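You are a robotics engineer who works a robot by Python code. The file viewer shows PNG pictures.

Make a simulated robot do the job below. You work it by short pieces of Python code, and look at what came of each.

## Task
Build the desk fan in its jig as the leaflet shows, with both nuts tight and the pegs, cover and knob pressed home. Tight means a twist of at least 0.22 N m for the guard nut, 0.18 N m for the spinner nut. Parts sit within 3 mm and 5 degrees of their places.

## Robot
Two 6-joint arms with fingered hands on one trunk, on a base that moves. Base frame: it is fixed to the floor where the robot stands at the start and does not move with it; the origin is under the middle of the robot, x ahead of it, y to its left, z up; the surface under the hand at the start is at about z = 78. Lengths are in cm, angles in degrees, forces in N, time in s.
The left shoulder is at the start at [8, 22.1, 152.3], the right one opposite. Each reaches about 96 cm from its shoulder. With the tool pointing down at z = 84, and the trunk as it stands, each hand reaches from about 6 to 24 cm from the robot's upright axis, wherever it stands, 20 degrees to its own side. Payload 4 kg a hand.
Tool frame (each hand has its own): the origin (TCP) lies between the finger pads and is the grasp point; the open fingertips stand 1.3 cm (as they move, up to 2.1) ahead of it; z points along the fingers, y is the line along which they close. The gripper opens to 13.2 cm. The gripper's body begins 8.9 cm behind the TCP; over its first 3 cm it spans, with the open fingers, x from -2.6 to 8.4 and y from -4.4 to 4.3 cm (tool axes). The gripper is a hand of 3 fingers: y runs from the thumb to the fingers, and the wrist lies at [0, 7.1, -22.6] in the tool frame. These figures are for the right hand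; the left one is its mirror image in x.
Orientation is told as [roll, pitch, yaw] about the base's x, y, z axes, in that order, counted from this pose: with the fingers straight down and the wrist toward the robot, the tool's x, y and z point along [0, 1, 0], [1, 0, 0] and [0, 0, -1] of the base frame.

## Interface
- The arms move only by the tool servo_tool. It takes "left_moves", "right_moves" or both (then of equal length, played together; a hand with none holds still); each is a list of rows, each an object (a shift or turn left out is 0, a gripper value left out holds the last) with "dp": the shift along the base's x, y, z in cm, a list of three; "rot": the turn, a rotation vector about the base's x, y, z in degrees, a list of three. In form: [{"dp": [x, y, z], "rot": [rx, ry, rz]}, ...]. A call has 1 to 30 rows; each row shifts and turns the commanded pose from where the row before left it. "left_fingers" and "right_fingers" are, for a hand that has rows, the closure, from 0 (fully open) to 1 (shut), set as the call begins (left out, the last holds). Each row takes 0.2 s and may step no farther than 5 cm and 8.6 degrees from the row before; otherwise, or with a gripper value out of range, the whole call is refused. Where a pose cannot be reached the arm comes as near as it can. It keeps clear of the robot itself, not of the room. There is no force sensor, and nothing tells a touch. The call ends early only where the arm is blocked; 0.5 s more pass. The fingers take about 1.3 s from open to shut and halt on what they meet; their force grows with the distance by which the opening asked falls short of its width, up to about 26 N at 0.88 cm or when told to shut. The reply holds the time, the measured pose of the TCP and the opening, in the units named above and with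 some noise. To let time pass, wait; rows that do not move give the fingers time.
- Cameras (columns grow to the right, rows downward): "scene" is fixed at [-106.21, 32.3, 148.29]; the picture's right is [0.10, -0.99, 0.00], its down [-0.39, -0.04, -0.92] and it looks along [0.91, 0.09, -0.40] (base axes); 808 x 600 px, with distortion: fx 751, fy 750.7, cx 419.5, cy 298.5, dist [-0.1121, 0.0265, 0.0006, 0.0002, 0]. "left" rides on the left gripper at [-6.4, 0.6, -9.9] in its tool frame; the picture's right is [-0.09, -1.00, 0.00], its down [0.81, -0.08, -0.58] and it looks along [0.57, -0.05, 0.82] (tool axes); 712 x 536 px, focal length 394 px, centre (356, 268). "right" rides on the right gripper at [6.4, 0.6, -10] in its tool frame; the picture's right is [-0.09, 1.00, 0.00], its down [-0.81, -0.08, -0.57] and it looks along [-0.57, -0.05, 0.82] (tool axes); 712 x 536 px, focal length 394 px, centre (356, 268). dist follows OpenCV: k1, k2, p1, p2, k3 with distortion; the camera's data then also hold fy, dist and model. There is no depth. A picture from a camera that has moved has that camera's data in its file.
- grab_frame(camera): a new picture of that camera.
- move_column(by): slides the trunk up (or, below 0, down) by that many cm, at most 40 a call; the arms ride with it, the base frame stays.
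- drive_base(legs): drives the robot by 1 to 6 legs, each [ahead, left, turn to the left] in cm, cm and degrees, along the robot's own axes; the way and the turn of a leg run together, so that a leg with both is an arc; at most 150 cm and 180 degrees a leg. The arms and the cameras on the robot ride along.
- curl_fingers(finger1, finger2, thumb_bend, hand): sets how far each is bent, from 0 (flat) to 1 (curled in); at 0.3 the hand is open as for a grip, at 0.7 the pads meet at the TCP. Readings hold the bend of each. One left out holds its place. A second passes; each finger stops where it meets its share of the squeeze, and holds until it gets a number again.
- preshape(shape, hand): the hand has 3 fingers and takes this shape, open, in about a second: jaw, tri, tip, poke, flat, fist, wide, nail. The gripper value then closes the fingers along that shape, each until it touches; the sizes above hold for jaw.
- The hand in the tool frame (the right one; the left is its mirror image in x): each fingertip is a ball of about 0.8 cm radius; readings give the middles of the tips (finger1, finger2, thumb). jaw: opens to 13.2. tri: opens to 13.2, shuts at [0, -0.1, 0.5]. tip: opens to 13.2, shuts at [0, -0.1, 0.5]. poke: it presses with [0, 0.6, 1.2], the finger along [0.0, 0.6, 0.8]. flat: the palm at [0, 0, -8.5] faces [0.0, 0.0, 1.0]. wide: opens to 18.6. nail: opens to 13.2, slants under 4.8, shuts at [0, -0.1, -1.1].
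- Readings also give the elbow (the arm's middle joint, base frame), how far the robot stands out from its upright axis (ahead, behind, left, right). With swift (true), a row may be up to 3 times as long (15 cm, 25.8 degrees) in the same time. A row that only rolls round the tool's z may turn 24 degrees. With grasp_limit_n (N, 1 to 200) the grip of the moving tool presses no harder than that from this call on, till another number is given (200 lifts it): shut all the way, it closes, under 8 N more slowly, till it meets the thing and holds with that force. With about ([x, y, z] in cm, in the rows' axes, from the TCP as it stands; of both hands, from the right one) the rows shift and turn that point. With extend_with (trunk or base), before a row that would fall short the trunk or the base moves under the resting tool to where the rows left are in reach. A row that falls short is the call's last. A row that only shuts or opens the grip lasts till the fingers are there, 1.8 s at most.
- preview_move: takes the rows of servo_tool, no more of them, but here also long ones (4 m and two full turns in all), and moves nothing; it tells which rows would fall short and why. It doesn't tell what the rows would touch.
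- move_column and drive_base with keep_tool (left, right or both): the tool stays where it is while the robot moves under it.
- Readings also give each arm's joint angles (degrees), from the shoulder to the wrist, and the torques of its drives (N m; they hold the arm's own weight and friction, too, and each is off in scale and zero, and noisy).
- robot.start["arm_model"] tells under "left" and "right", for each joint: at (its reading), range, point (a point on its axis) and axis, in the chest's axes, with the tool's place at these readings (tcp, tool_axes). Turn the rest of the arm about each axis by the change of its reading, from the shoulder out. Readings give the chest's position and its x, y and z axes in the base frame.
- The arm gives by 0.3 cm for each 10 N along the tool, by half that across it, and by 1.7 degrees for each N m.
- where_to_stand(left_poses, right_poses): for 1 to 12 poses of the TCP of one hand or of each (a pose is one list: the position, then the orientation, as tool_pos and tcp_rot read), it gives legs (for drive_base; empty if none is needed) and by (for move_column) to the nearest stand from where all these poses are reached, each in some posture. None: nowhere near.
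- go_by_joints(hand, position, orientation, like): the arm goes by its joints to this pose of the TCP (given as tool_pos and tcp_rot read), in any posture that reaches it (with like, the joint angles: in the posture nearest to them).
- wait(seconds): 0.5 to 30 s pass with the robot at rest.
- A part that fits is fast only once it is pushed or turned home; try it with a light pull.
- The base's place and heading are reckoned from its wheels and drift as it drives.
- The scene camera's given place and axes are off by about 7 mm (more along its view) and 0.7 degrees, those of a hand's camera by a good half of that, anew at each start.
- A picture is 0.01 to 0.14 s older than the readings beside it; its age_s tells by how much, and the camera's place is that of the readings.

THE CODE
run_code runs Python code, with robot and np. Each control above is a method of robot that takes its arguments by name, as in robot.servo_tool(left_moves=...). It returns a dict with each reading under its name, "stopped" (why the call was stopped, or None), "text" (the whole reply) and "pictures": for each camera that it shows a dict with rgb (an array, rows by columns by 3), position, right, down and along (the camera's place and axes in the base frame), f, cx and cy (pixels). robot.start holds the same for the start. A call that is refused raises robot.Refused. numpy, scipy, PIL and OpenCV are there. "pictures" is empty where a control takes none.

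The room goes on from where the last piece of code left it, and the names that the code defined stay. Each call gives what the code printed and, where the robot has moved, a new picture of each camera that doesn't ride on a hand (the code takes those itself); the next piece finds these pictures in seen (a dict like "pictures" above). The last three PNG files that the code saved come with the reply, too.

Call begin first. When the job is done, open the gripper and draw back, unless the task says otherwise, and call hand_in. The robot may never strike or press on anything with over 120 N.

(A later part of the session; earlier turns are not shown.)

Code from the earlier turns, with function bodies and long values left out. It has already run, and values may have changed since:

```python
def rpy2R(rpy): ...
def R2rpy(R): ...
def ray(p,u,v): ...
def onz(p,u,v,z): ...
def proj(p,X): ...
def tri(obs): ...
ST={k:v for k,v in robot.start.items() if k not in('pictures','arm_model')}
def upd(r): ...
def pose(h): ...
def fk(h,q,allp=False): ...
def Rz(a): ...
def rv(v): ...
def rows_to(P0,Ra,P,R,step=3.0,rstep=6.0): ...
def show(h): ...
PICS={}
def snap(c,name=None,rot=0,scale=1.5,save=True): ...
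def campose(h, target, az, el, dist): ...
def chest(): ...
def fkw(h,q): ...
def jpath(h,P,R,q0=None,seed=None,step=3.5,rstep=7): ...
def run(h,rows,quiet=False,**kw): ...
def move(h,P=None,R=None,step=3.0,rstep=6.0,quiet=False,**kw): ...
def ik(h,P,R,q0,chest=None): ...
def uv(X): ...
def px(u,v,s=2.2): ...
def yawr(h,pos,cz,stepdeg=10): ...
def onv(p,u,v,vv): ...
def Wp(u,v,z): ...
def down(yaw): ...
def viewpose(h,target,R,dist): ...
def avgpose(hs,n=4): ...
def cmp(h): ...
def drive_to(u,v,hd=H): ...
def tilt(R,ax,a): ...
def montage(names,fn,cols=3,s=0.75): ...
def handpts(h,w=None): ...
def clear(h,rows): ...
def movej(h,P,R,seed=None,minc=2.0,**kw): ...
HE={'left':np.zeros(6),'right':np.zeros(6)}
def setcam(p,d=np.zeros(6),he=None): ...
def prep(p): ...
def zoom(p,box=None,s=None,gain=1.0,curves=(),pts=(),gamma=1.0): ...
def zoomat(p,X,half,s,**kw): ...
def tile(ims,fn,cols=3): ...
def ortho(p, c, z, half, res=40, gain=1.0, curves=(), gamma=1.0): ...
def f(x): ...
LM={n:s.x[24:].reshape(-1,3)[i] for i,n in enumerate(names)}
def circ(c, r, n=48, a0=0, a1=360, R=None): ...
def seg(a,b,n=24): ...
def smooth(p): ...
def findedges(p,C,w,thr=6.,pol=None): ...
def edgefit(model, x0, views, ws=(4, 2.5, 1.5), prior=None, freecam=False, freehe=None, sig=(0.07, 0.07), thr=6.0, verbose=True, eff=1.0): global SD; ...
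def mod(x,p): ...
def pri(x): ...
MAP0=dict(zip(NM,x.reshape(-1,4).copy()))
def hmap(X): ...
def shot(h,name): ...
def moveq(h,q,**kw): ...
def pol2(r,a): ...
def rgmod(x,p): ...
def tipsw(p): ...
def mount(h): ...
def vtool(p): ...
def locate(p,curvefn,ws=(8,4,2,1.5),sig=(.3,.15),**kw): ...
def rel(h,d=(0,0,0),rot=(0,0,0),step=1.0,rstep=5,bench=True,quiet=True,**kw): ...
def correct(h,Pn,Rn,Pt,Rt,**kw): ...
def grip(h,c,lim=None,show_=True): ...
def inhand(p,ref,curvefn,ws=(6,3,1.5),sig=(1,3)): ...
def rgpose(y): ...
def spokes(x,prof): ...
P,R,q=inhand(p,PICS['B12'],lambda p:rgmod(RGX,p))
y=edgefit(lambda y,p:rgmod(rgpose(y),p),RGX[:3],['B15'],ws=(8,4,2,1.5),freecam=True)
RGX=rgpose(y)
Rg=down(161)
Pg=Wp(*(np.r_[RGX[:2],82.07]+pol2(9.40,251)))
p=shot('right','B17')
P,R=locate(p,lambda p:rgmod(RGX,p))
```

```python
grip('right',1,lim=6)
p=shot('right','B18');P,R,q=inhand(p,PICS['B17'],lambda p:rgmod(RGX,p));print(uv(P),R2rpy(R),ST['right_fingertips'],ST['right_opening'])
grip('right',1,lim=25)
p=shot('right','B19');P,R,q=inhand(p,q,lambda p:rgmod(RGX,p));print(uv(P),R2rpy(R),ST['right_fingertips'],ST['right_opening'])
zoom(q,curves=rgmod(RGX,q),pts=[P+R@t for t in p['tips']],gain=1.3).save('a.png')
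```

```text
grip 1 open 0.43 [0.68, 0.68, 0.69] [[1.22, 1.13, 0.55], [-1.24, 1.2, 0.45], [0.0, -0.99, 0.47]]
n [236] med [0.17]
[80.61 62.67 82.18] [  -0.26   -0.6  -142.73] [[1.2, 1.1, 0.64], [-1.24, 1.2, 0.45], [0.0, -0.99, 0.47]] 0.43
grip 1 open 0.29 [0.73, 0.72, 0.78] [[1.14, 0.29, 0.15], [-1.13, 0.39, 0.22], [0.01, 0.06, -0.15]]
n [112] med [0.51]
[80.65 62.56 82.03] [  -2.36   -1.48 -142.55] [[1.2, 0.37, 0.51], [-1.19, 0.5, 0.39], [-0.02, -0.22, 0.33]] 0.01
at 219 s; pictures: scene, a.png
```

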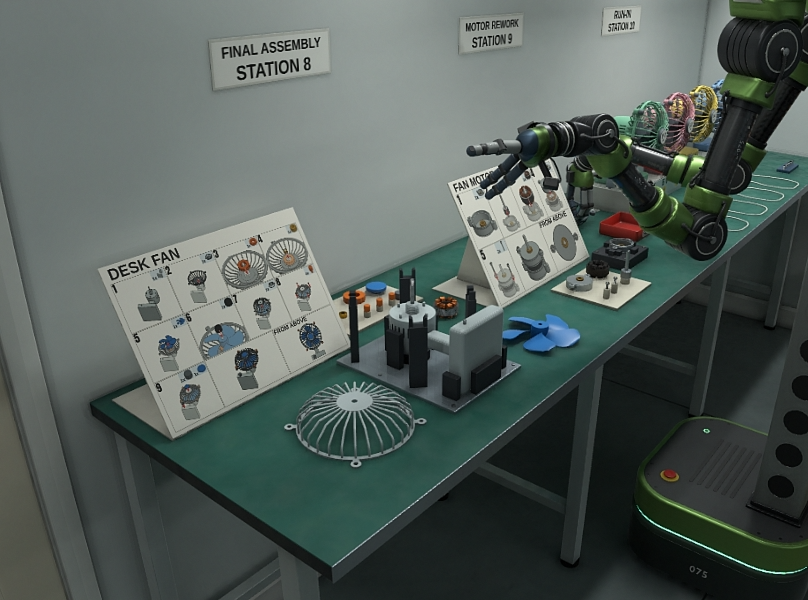

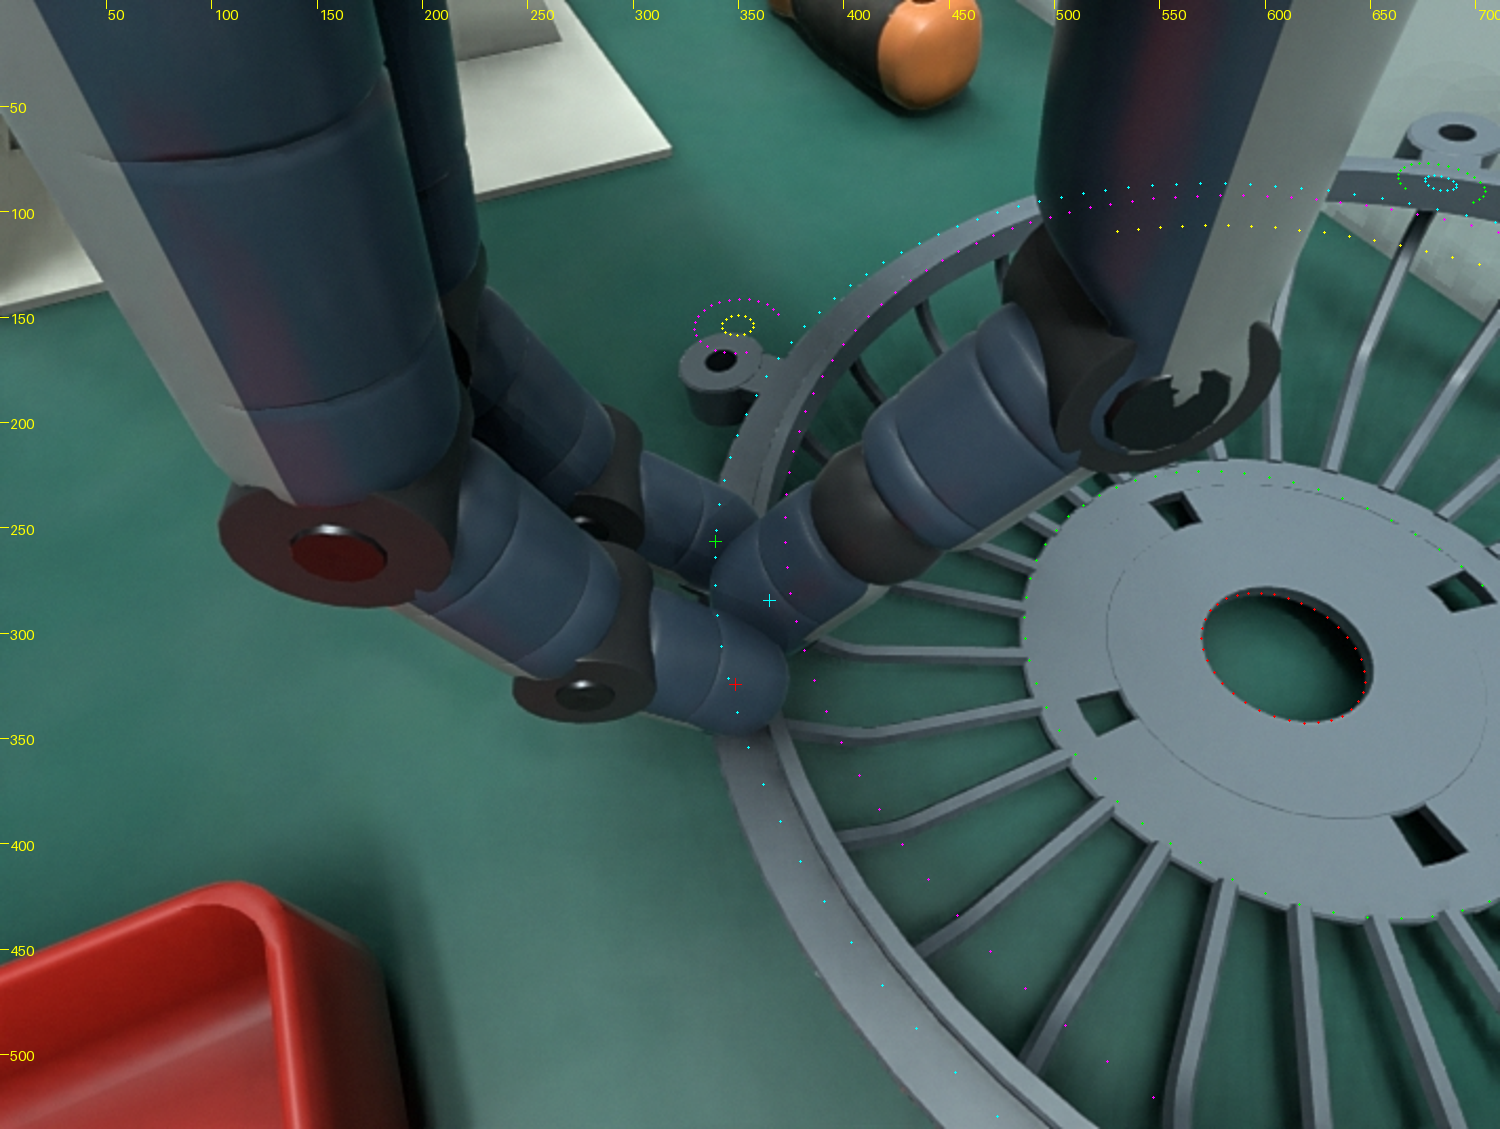

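```python
q18=inhand(PICS['B18'],PICS['B17'],lambda p:rgmod(RGX,p))
zoom(q18[2],(250,180,480,380),curves=rgmod(RGX,q18[2]),pts=[q18[0]+q18[1]@t for t in PICS['B18']['tips']],gain=1.4).save('b.png')
rel('right',(0,0,2.5),step=.25);grip('right',1-5/13.2,lim=8);rel('right',(1,2,6),step=2)
p=shot('right','B20')
y=edgefit(lambda y,p:rgmod(rgpose(y),p),RGX[:3],['B20'],ws=(12,6,3,1.5),freecam=True);print(y);RGX=rgpose(y)
zoom(p,curves=rgmod(RGX,p),gain=1.3).save('a.png')
```

```text
n [236] med [0.17]
grip 0.6212121212121212 open 4.86 [0.55, 0.55, 0.56] [[1.26, 3.29, 0.49], [-1.18, 3.36, 0.5], [0.1, -3.43, 0.44]]
n [292] med [0.11]
[ 83.84  70.74 -13.35]
at 225 s; pictures: scene, b.png, a.png
```

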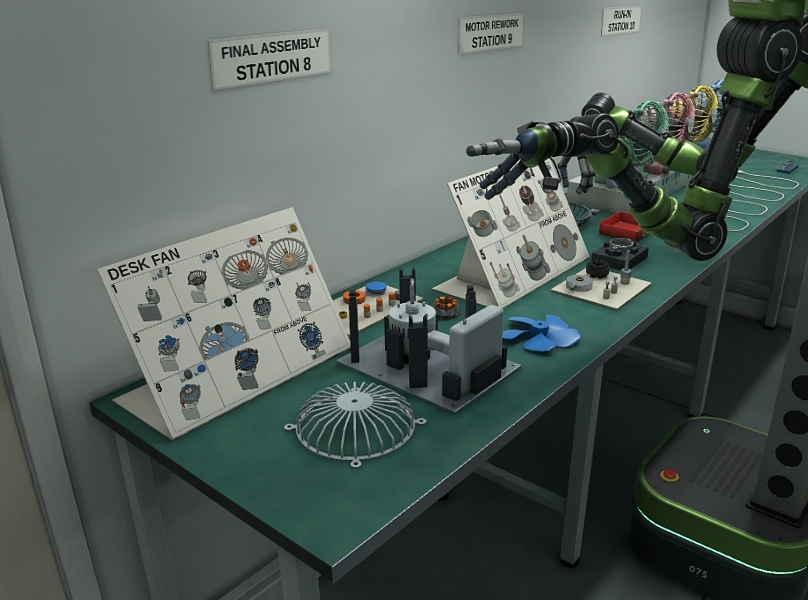

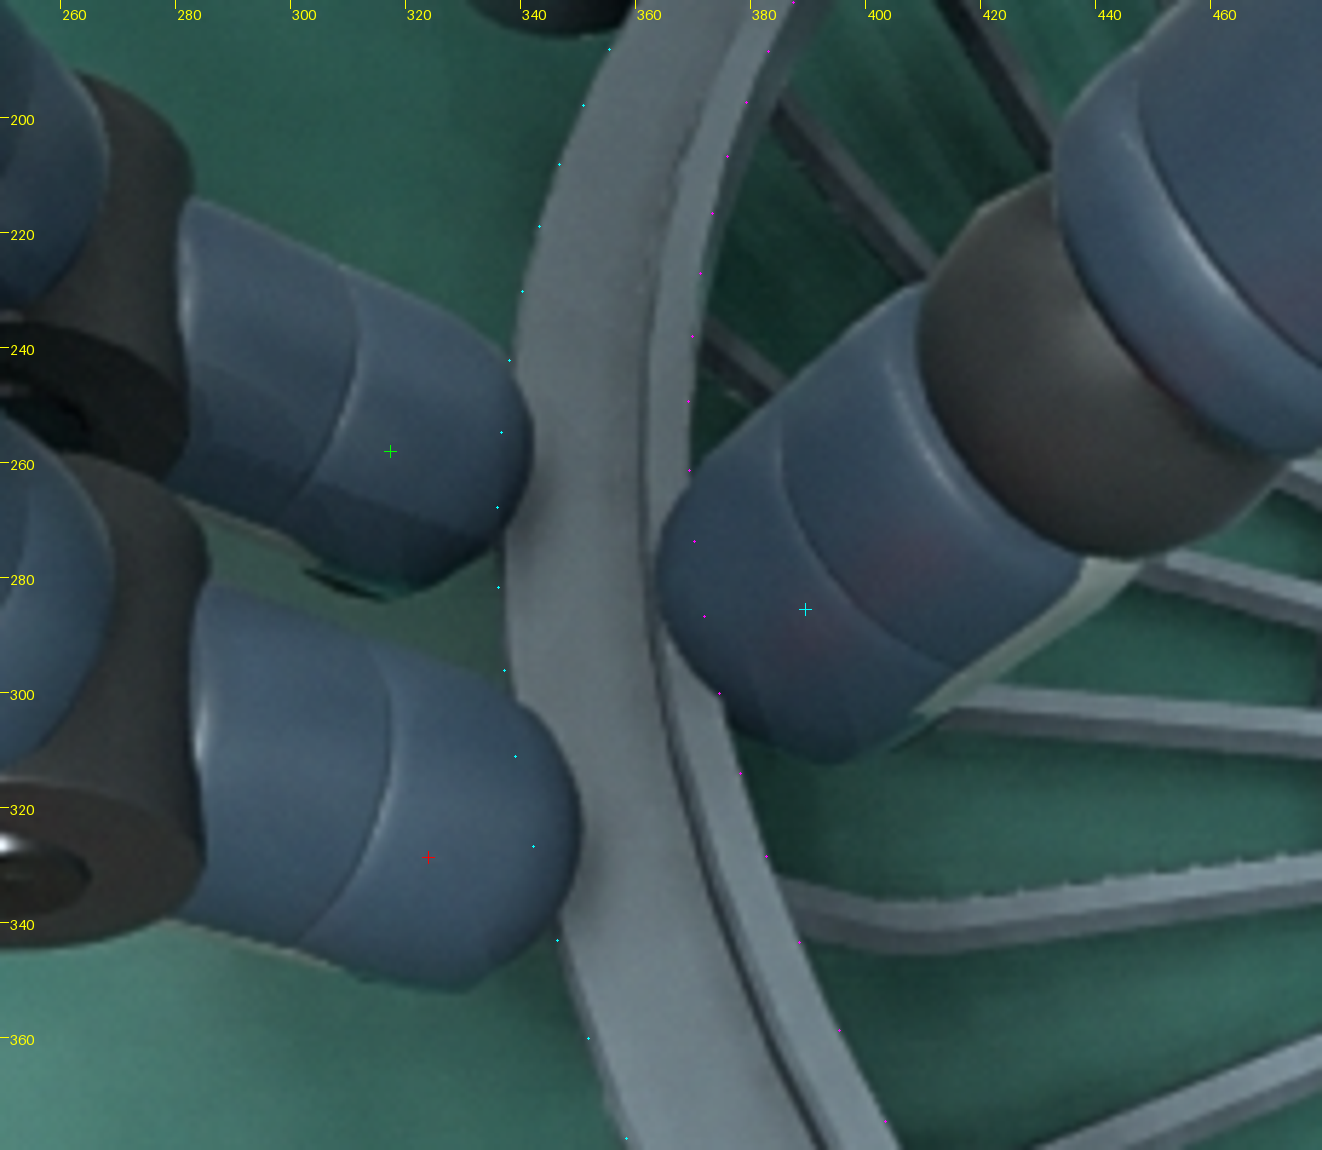

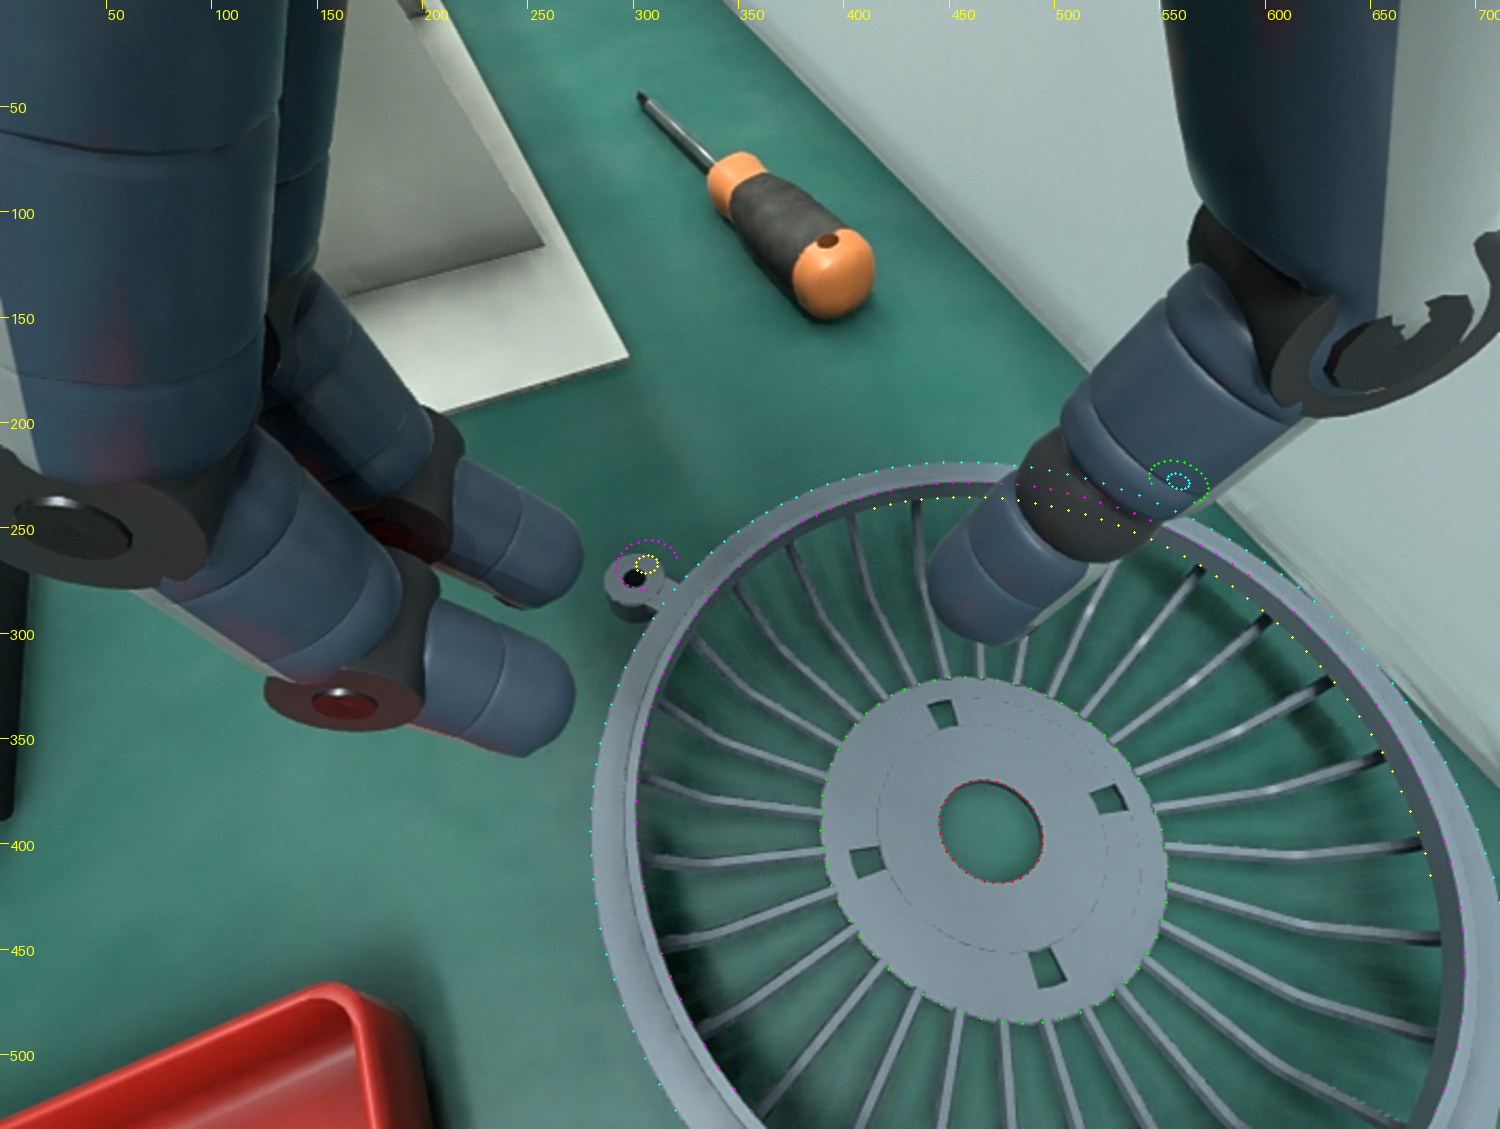

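```python
def sphere_arc(p,c,r,dirw,half=55,n=20):
    o=p['position'];a=c-o;d=np.linalg.norm(a);a/=d
    e1=dirw-(dirw@a)*a;e1/=np.linalg.norm(e1);e2=np.cross(a,e1);t=np.radians(np.linspace(-half,half,n))
    return c-a*r*r/d+r*np.sqrt(1-r*r/d/d)*(np.outer(np.cos(t),e1)+np.outer(np.sin(t),e2))
def tipmod(x,p):
    P,R=vtool(p);L=[]
    for i,t in enumerate(p['tips']):
        s=-1 if i<2 else 1
        L.append(sphere_arc(p,P+R@(t+x[:3]),x[3+(i==2)],R@np.array([0,s,.3]),half=60))
    return L
TV=['B4','B9','B10','B15','B16','B17','B20']
xt=edgefit(tipmod,[0,0,-.1,.8,.8],TV,ws=(5,3,2));print(xt,SD)
tile([zoomat(v,vtool(PICS[v])[0]+vtool(PICS[v])[1]@PICS[v]['tips'][i],50,3.5,curves=tipmod(xt,PICS[v]),gain=1.5) for v in('B4','B15','B17','B20') for i in range(3)],'a.png',4)
def slots(x):
    L=[]
    for k in range(4):
        a=x[2]+90*k;c=np.array([x[0],x[1],x[3]])
        for s in(-1,1): L.append(seg(c+pol2(3.1,a+s*6.4),c+pol2(3.75,a+s*6.4),6))
    return L
rgmod0=rgmod
def rgmod(x,p): return rgmod0(x,p)+slots(x)
y=edgefit(lambda y,p:rgmod(rgpose(y),p),[83.84,70.74,-9.3],['B20'],ws=(4,2,1.5),freecam=True);print(y);RGX=rgpose(y)
zoom('B20',(250,180,712,536),curves=rgmod(RGX,PICS['B20']),gain=1.3).save('b.png')
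```

```text
n [50, 51, 31, 35, 43, 38, 37] med [0.93 0.4  1.09 0.66 0.45 0.3  1.63]
[ 0.08 -0.08 -0.37  0.77  0.95] [0.01 0.01 0.01 0.01 0.01]
n [359] med [0.13]
[ 83.85  70.74 -10.47]
at 225 s; pictures: a.png, b.png
```

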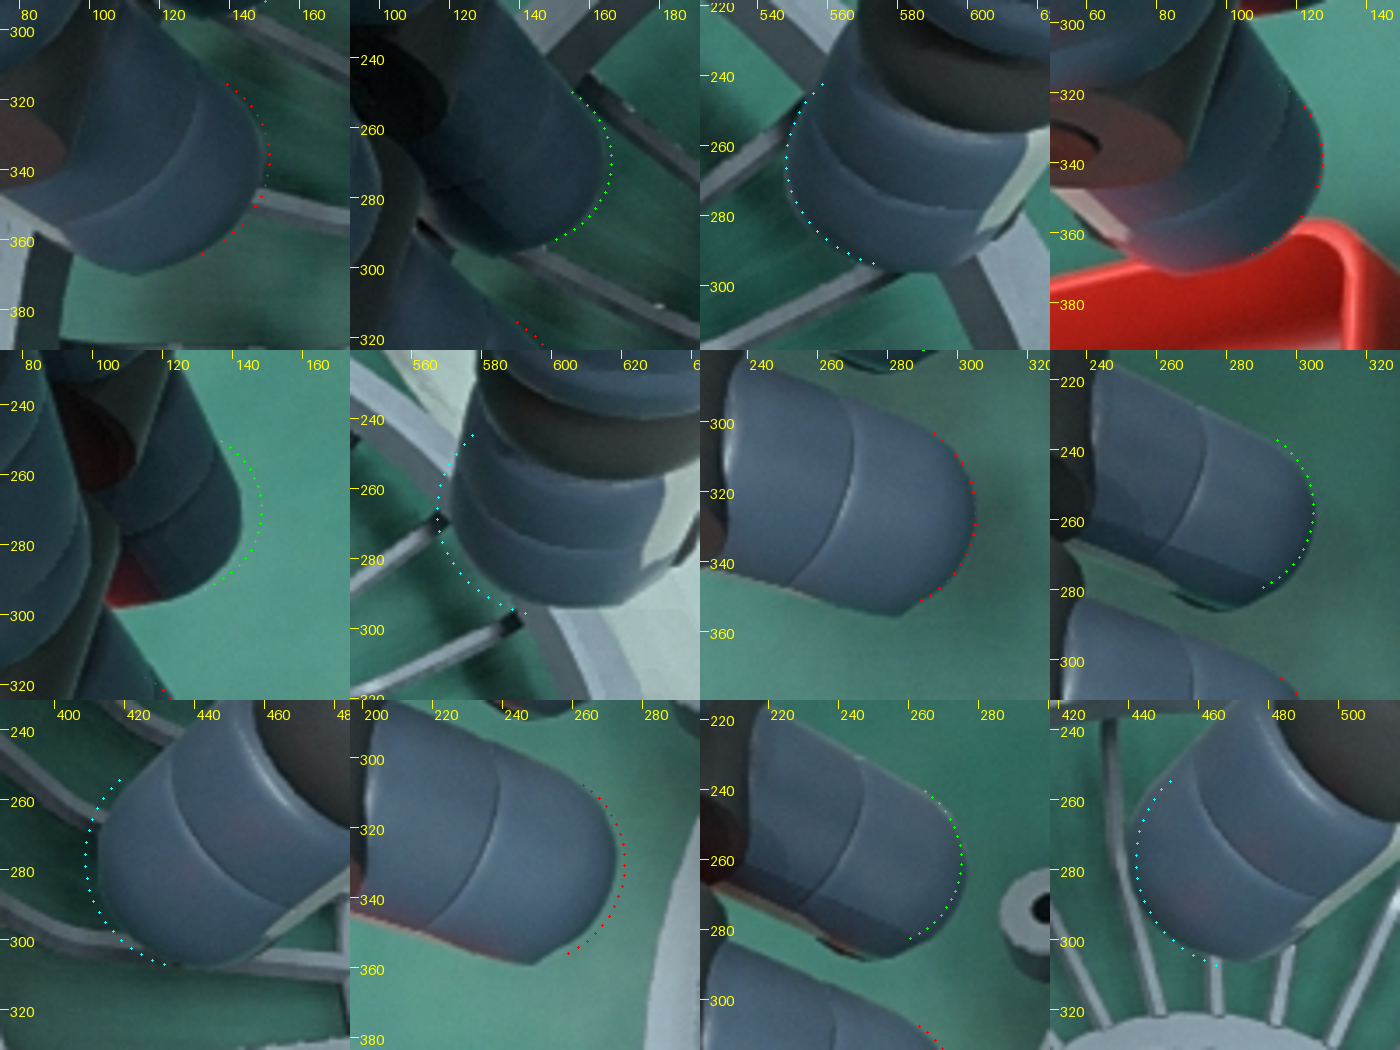

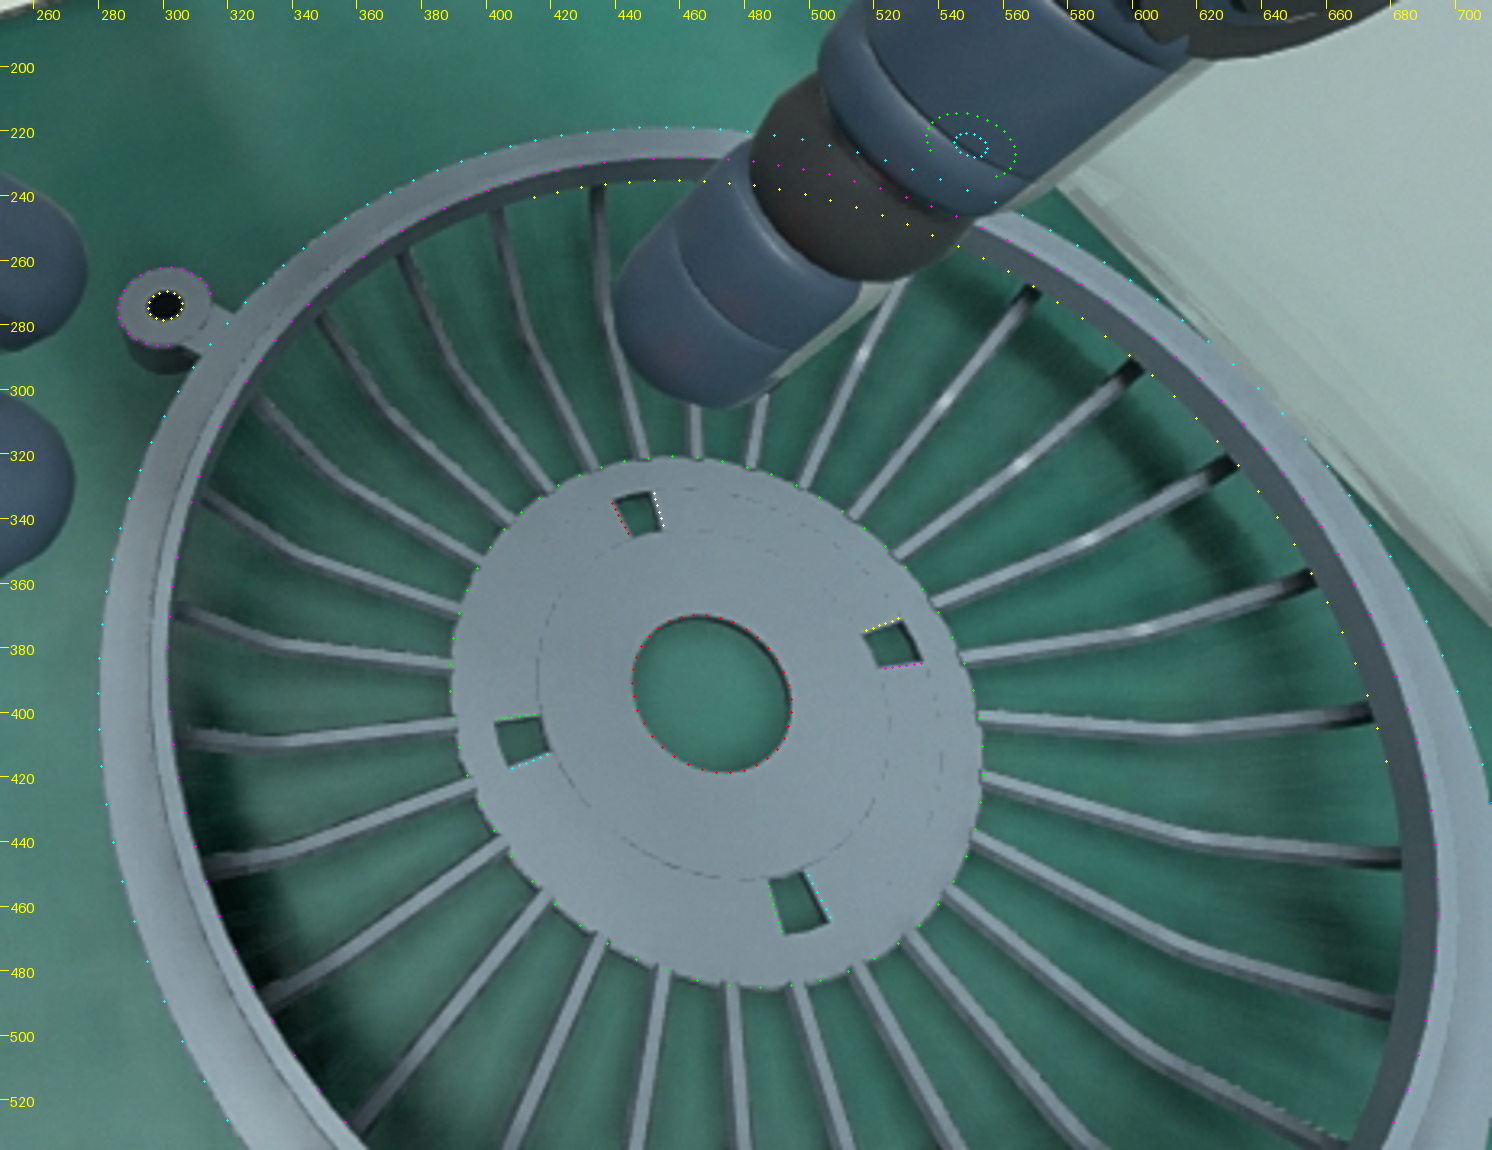

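```python
HE['right'][:3]+=0.22*np.array([0.01,0.57,0.82])
mount('right')
for k in(3,6,11,13): RGX[k]-=.22
for n in MAP0: MAP0[n][2]-=.22
for n in LM: LM[n][2]-=.5
for p_ in PICS.values():
    if 'o0' in p_: setcam(p_,p_.get('d',np.zeros(6)))
print(RGX)
th=RGX[2]+45
Rg=tilt(down(th+90),0,-4);Pg=Wp(*(np.r_[RGX[:2],81.74]+pol2(10.38,th)))
print('thumb z',(Pg+Rg@[0,-2.3,.4])[2],'finger z',(Pg+Rg@[0,2.3,.48])[2],uv(Pg))
for cz in(135,130,126,122):
    c,A=chest();print(cz,ik('right',Pg,Rg,ST['right_joint angles'],(np.r_[c[:2],cz],A)),ik('right',Pg+[0,0,6],Rg,ST['right_joint angles'],(np.r_[c[:2],cz],A)))
print(uv(pose('left')[0]),uv(ST['left_elbow']),uv(ST['right_elbow']))
```

```text
[ 83.85  70.74 -10.47  78.23   1.35   4.49  81.55  11.08   0.83   0.3    9.95  81.88   8.9   81.2 ]
thumb z 81.18053449028457 finger z 81.42160914548677 [92.4  76.62 81.74]
135 (array([  -5.37,   50.74,    0.  ,   29.6 ,  -34.29,  -64.94, -109.18]), np.float64(3.1748310565358314e-14)) (array([  -5.37,   47.33,    0.  ,   46.25,  -31.73,  -76.06, -116.82]), np.float64(9.28951738467448e-13))
130 (array([  -5.37,   47.51,    0.  ,   44.25,  -31.98,  -74.51, -115.82]), np.float64(1.0101420008885909e-11)) (array([  -5.38,   47.61,    0.  ,   54.06,  -30.95,  -82.97, -121.09]), np.float64(2.653862816341091e-12))
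126 (array([  -5.37,   47.3 ,    0.  ,   51.31,  -31.18,  -80.35, -119.49]), np.float64(1.0769380391932895e-12)) (array([  -5.38,   48.85,    0.  ,   58.44,  -30.72,  -87.8 , -123.98]), np.float64(4.186188282210781e-12))
122 (array([  -5.38,   48.13,    0.  ,   56.42,  -30.8 ,  -85.45, -122.58]), np.float64(4.157284027818027e-12)) (array([  -5.38,   50.76,    0.  ,   61.6 ,  -30.72,  -92.16, -126.57]), np.float64(3.092127505655779e-12))
[ -2.27  41.26 114.73] [40.22 14.8  99.06] [ 88.48  26.57 102.01]
at 225 s; pictures: none, as the robot has not moved
```

```python
upd(robot.move_column(by=-5,keep_tool='right'))
grip('right',1-4.6/13.2)
move('right',Pg+Wp(-1,-2,6),Rg,step=2,quiet=True)
move('right',Pg+[0,0,2.5],Rg,step=1.5)
p=shot('right','B21');P,R=locate(p,lambda p:rgmod(RGX,p));print(uv(P),R2rpy(R),'goal',uv(Pg),R2rpy(Rg))
zoom(p,curves=rgmod(RGX,p),pts=[P+R@t for t in p['tips']],gain=1.3).save('a.png')
```

```text
grip 0.6515151515151516 open 4.59 [0.56, 0.56, 0.56] [[1.17, 2.99, 0.51], [-1.23, 3.11, 0.51], [0.04, -3.21, 0.39]]
right [119.18, 13.93, 84.28] [0.2, -4.0, -178.8] open 4.59 q [-5.4, 46.2, 0.0, 50.4, -31.4, -78.8, -118.3] t 230.7
n [230] med [0.23]
[92.35 76.93 84.14] [   0.14   -3.93 -178.67] goal [92.4  76.62 81.74] [   0.     -4.   -178.47]
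at 231 s; pictures: scene, a.png
```

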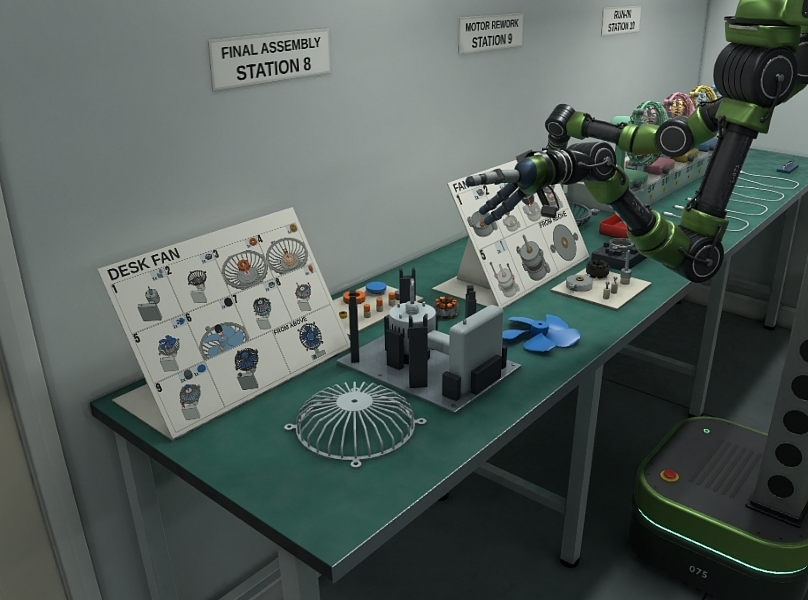

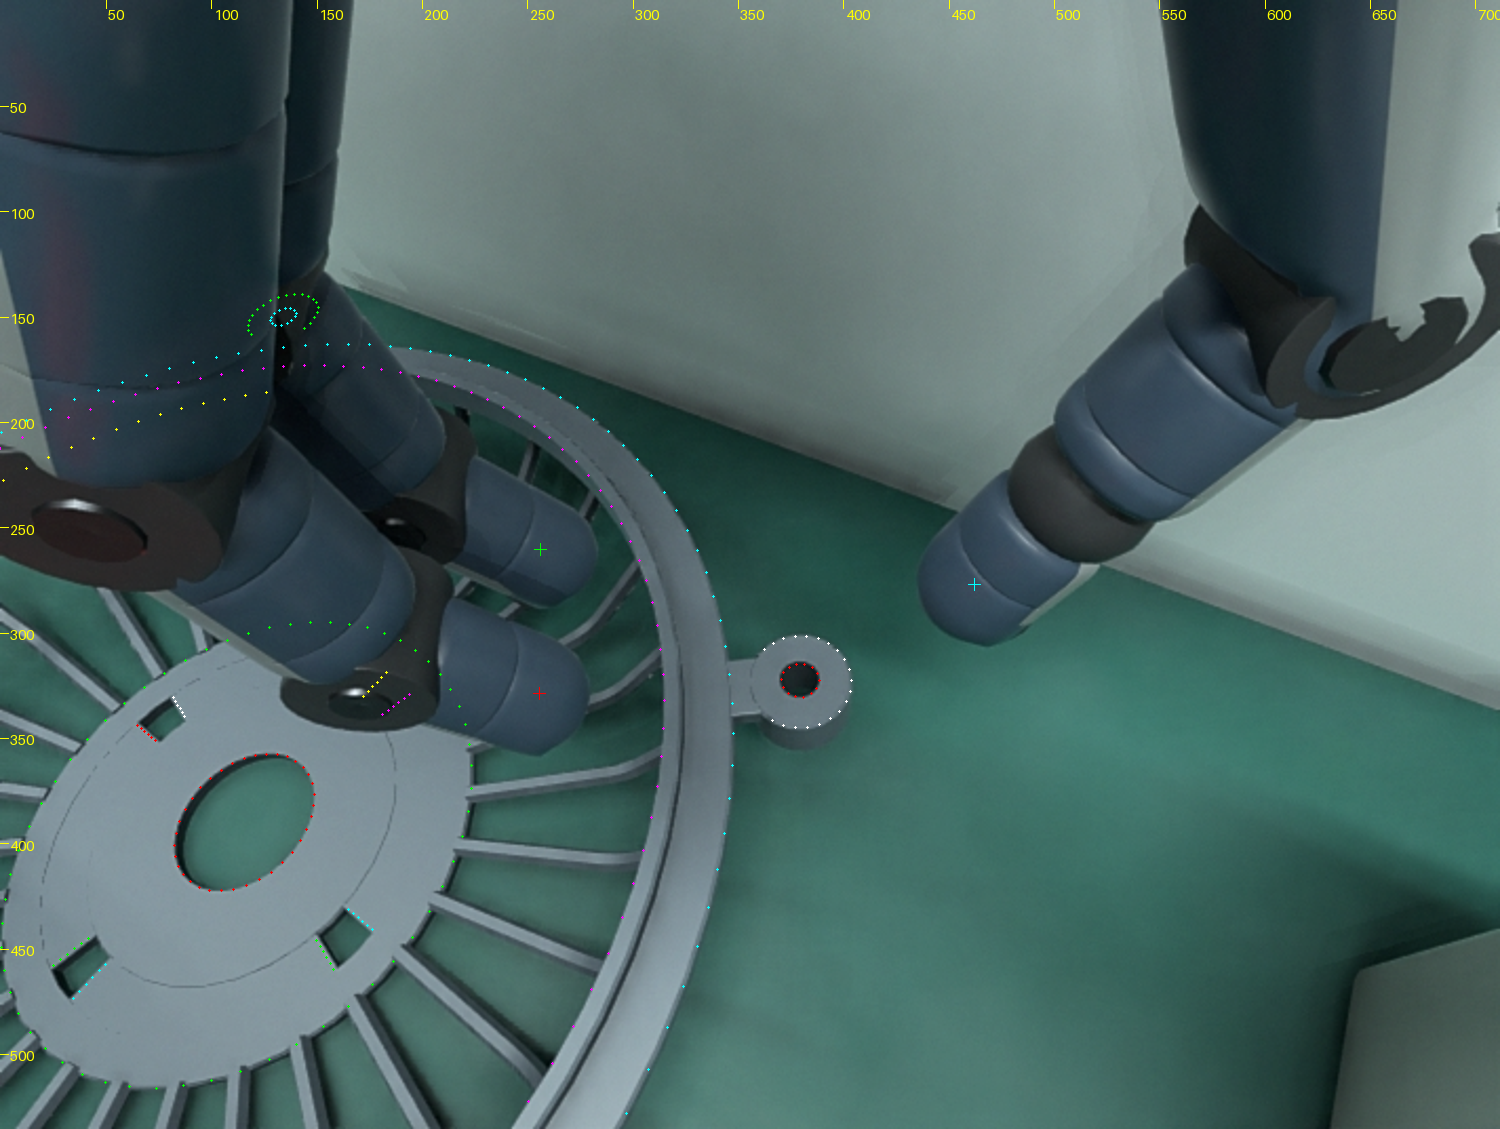

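```python
correct('right',P,R,Pg,Rg)
p=shot('right','B22');P,R=locate(p,lambda p:rgmod(RGX,p));print(uv(P),R2rpy(R),'err tool',R.T@(P-Pg))
if np.linalg.norm(P-Pg)>.1:
    correct('right',P,R,Pg,Rg)
    p=shot('right','B22');P,R=locate(p,lambda p:rgmod(RGX,p));print(uv(P),R2rpy(R),'err tool',R.T@(P-Pg))
grip('right',1,lim=7);upd(robot.wait(seconds=1))
p=shot('right','B23');P,R,q=inhand(p,PICS['B22'],lambda p:rgmod(RGX,p));print(uv(P),R2rpy(R),ST['right_fingertips'],ST['right_opening'])
zoom(q,curves=rgmod(RGX,q),pts=[P+R@t for t in p['tips']],gain=1.3).save('a.png')
```

```text
n [197] med [0.19]
[92.43 76.58 81.68] [  -0.18   -3.96 -178.2 ] err tool [ 0.05 -0.    0.06]
grip 1 open 2.73 [0.62, 0.62, 0.62] [[1.3, 2.22, 0.51], [-1.23, 2.24, 0.48], [0.08, -2.16, 0.37]]
n [183] med [0.18]
[92.45 76.55 81.66] [  -0.17   -4.04 -178.44] [[1.3, 2.22, 0.51], [-1.23, 2.24, 0.48], [0.08, -2.16, 0.37]] 2.67
at 236 s; pictures: scene, a.png
```

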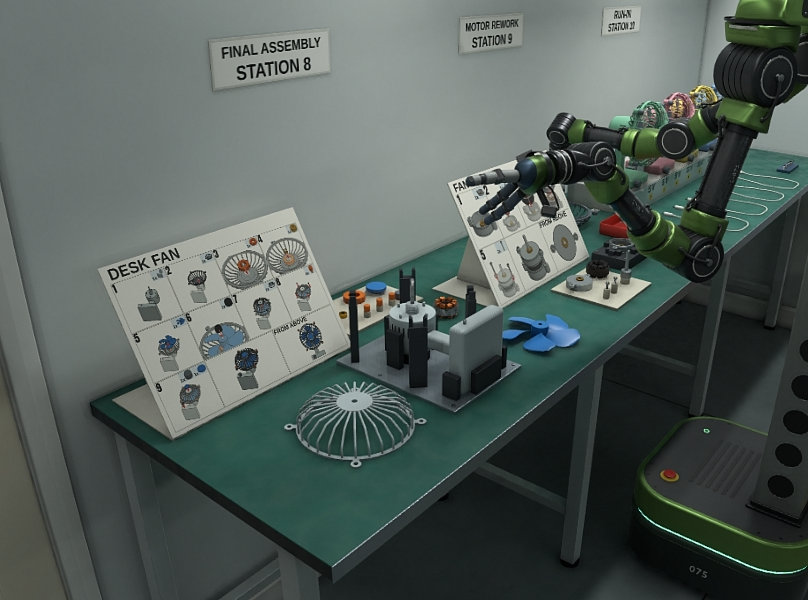

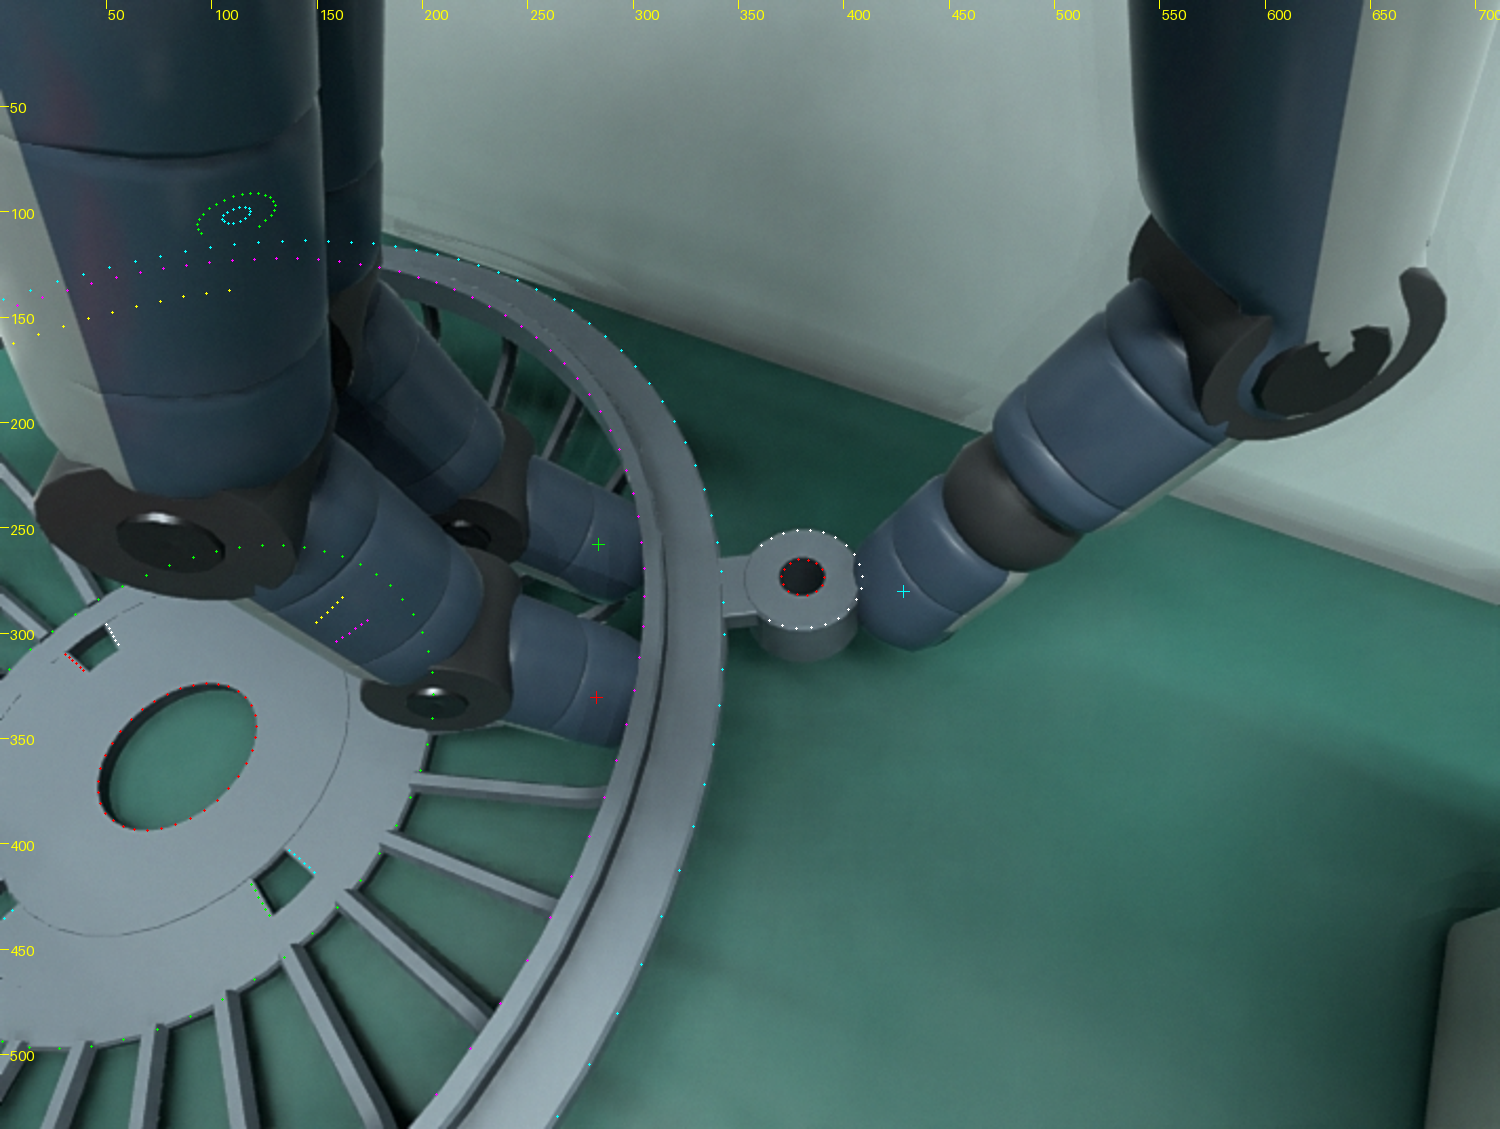

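```python
def chk(name):
    global q,P,R
    p=shot('right',name);P,R,q=inhand(p,q,lambda p:rgmod(RGX,p));print(name,uv(P),R2rpy(R),ST['right_fingertips'],ST['right_opening'],uv(pose('right')[0]))
grip('right',1,lim=12);chk('B24')
rel('right',(0,0,.4),step=.2);chk('B25')
rel('right',(0,0,.4),step=.2);chk('B26')
upd(robot.wait(seconds=15));chk('B27')
zoom(q,curves=rgmod(RGX,q),gain=1.3).save('a.png')
```

```text
grip 1 open 2.62 [0.62, 0.62, 0.62] [[1.3, 2.22, 0.51], [-1.14, 2.09, 0.45], [-0.06, -2.11, 0.38]]
n [186] med [0.2]
B24 [92.45 76.52 81.65] [  -0.02   -4.   -179.26] [[1.16, 2.04, 0.52], [-1.14, 2.09, 0.45], [0.0, -2.15, 0.4]] 2.7 [92.3  76.22 81.77]
n [185] med [0.17]
B25 [92.49 76.52 81.65] [ -0.38  -5.54 179.8 ] [[1.16, 2.04, 0.52], [-1.25, 2.23, 0.54], [0.05, -2.07, 0.39]] 2.69 [92.36 76.24 82.26]
n [186] med [0.24]
B26 [92.48 76.51 81.66] [ -0.65  -5.75 179.79] [[1.16, 2.04, 0.52], [-1.2, 2.12, 0.47], [0.02, -2.17, 0.44]] 2.64 [92.39 76.35 82.67]
n [186] med [0.24]
B27 [92.42 76.47 81.67] [   0.6    -4.46 -179.69] [[1.16, 2.04, 0.52], [-1.21, 2.09, 0.52], [0.02, -2.17, 0.44]] 2.58 [92.44 76.32 82.67]
at 255 s; pictures: scene, a.png
```

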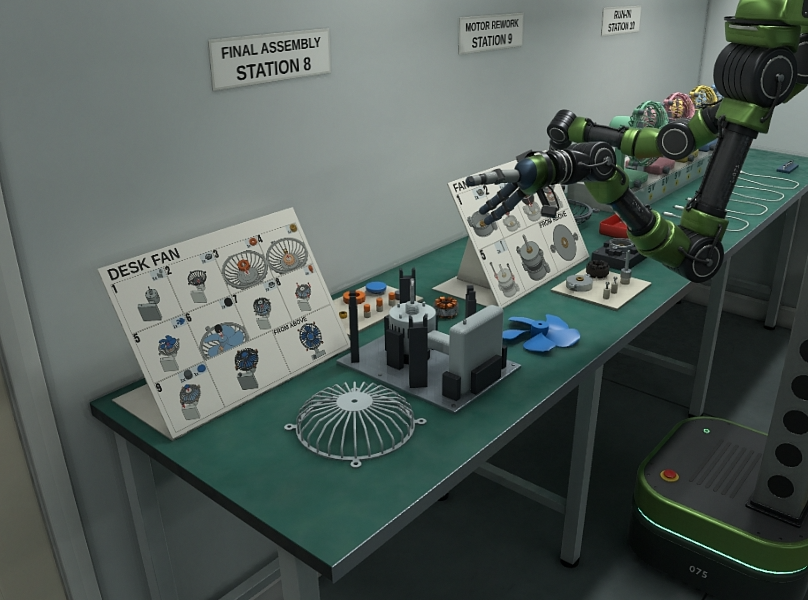

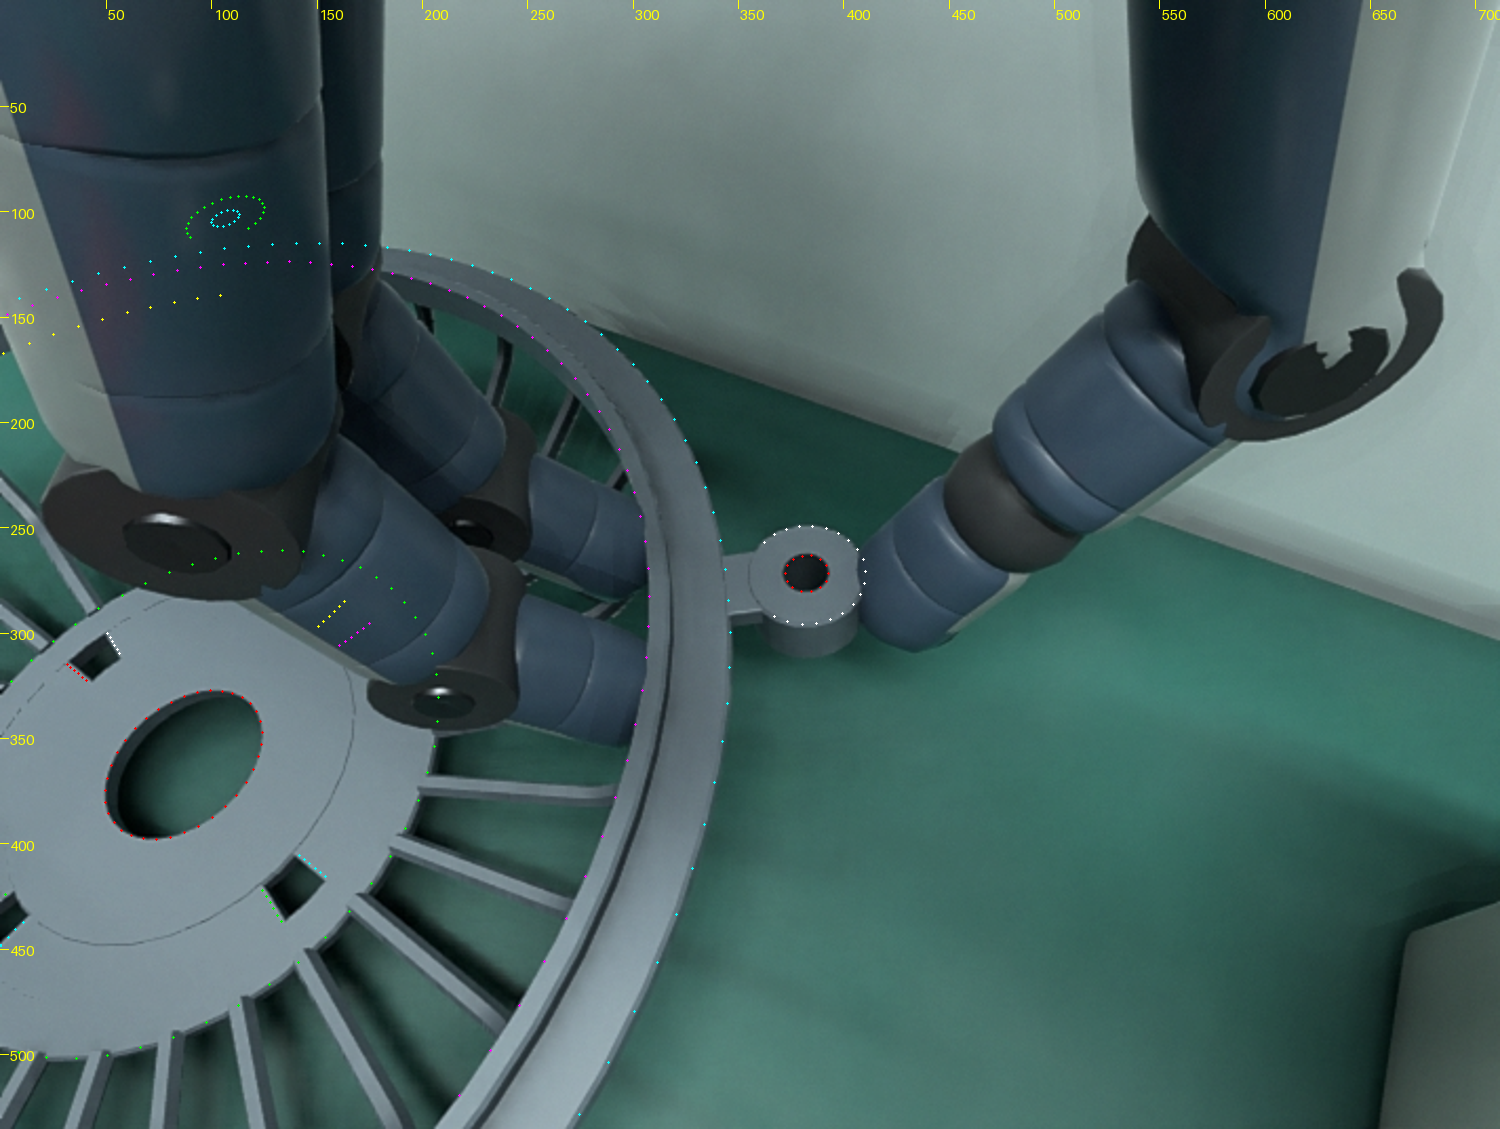

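```python
for i in range(6):
    upd(robot.wait(seconds=8));chk('B28')
```

```text
n [190] med [0.27]
B28 [92.48 76.48 81.66] [ -0.39  -5.8  179.29] [[1.16, 2.04, 0.52], [-1.14, 2.21, 0.48], [0.02, -2.17, 0.44]] 2.64 [92.44 76.32 82.67]
n [186] med [0.26]
B28 [92.42 76.46 81.66] [  0.75  -5.11 179.91] [[1.16, 2.04, 0.52], [-1.17, 2.15, 0.54], [0.02, -2.17, 0.44]] 2.68 [92.44 76.32 82.67]
n [187] med [0.21]
B28 [92.42 76.45 81.66] [  0.68  -5.04 179.82] [[1.16, 2.04, 0.52], [-1.17, 2.15, 0.54], [0.02, -2.17, 0.44]] 2.67 [92.44 76.32 82.67]
n [185] med [0.25]
B28 [92.46 76.46 81.67] [ -0.25  -5.26 179.05] [[1.16, 2.04, 0.52], [-1.17, 2.15, 0.54], [0.02, -2.17, 0.44]] 2.59 [92.44 76.32 82.67]
n [186] med [0.25]
B28 [92.46 76.46 81.67] [ -0.24  -5.27 179.05] [[1.16, 2.04, 0.52], [-1.17, 2.15, 0.54], [0.02, -2.17, 0.44]] 2.59 [92.44 76.32 82.67]
n [191] med [0.28]
B28 [92.5  76.5  81.66] [  0.96  -6.44 179.38] [[1.15, 2.18, 0.6], [-1.24, 2.12, 0.47], [-0.02, -2.1, 0.46]] 2.58 [92.44 76.32 82.67]
at 306 s; pictures: scene
```

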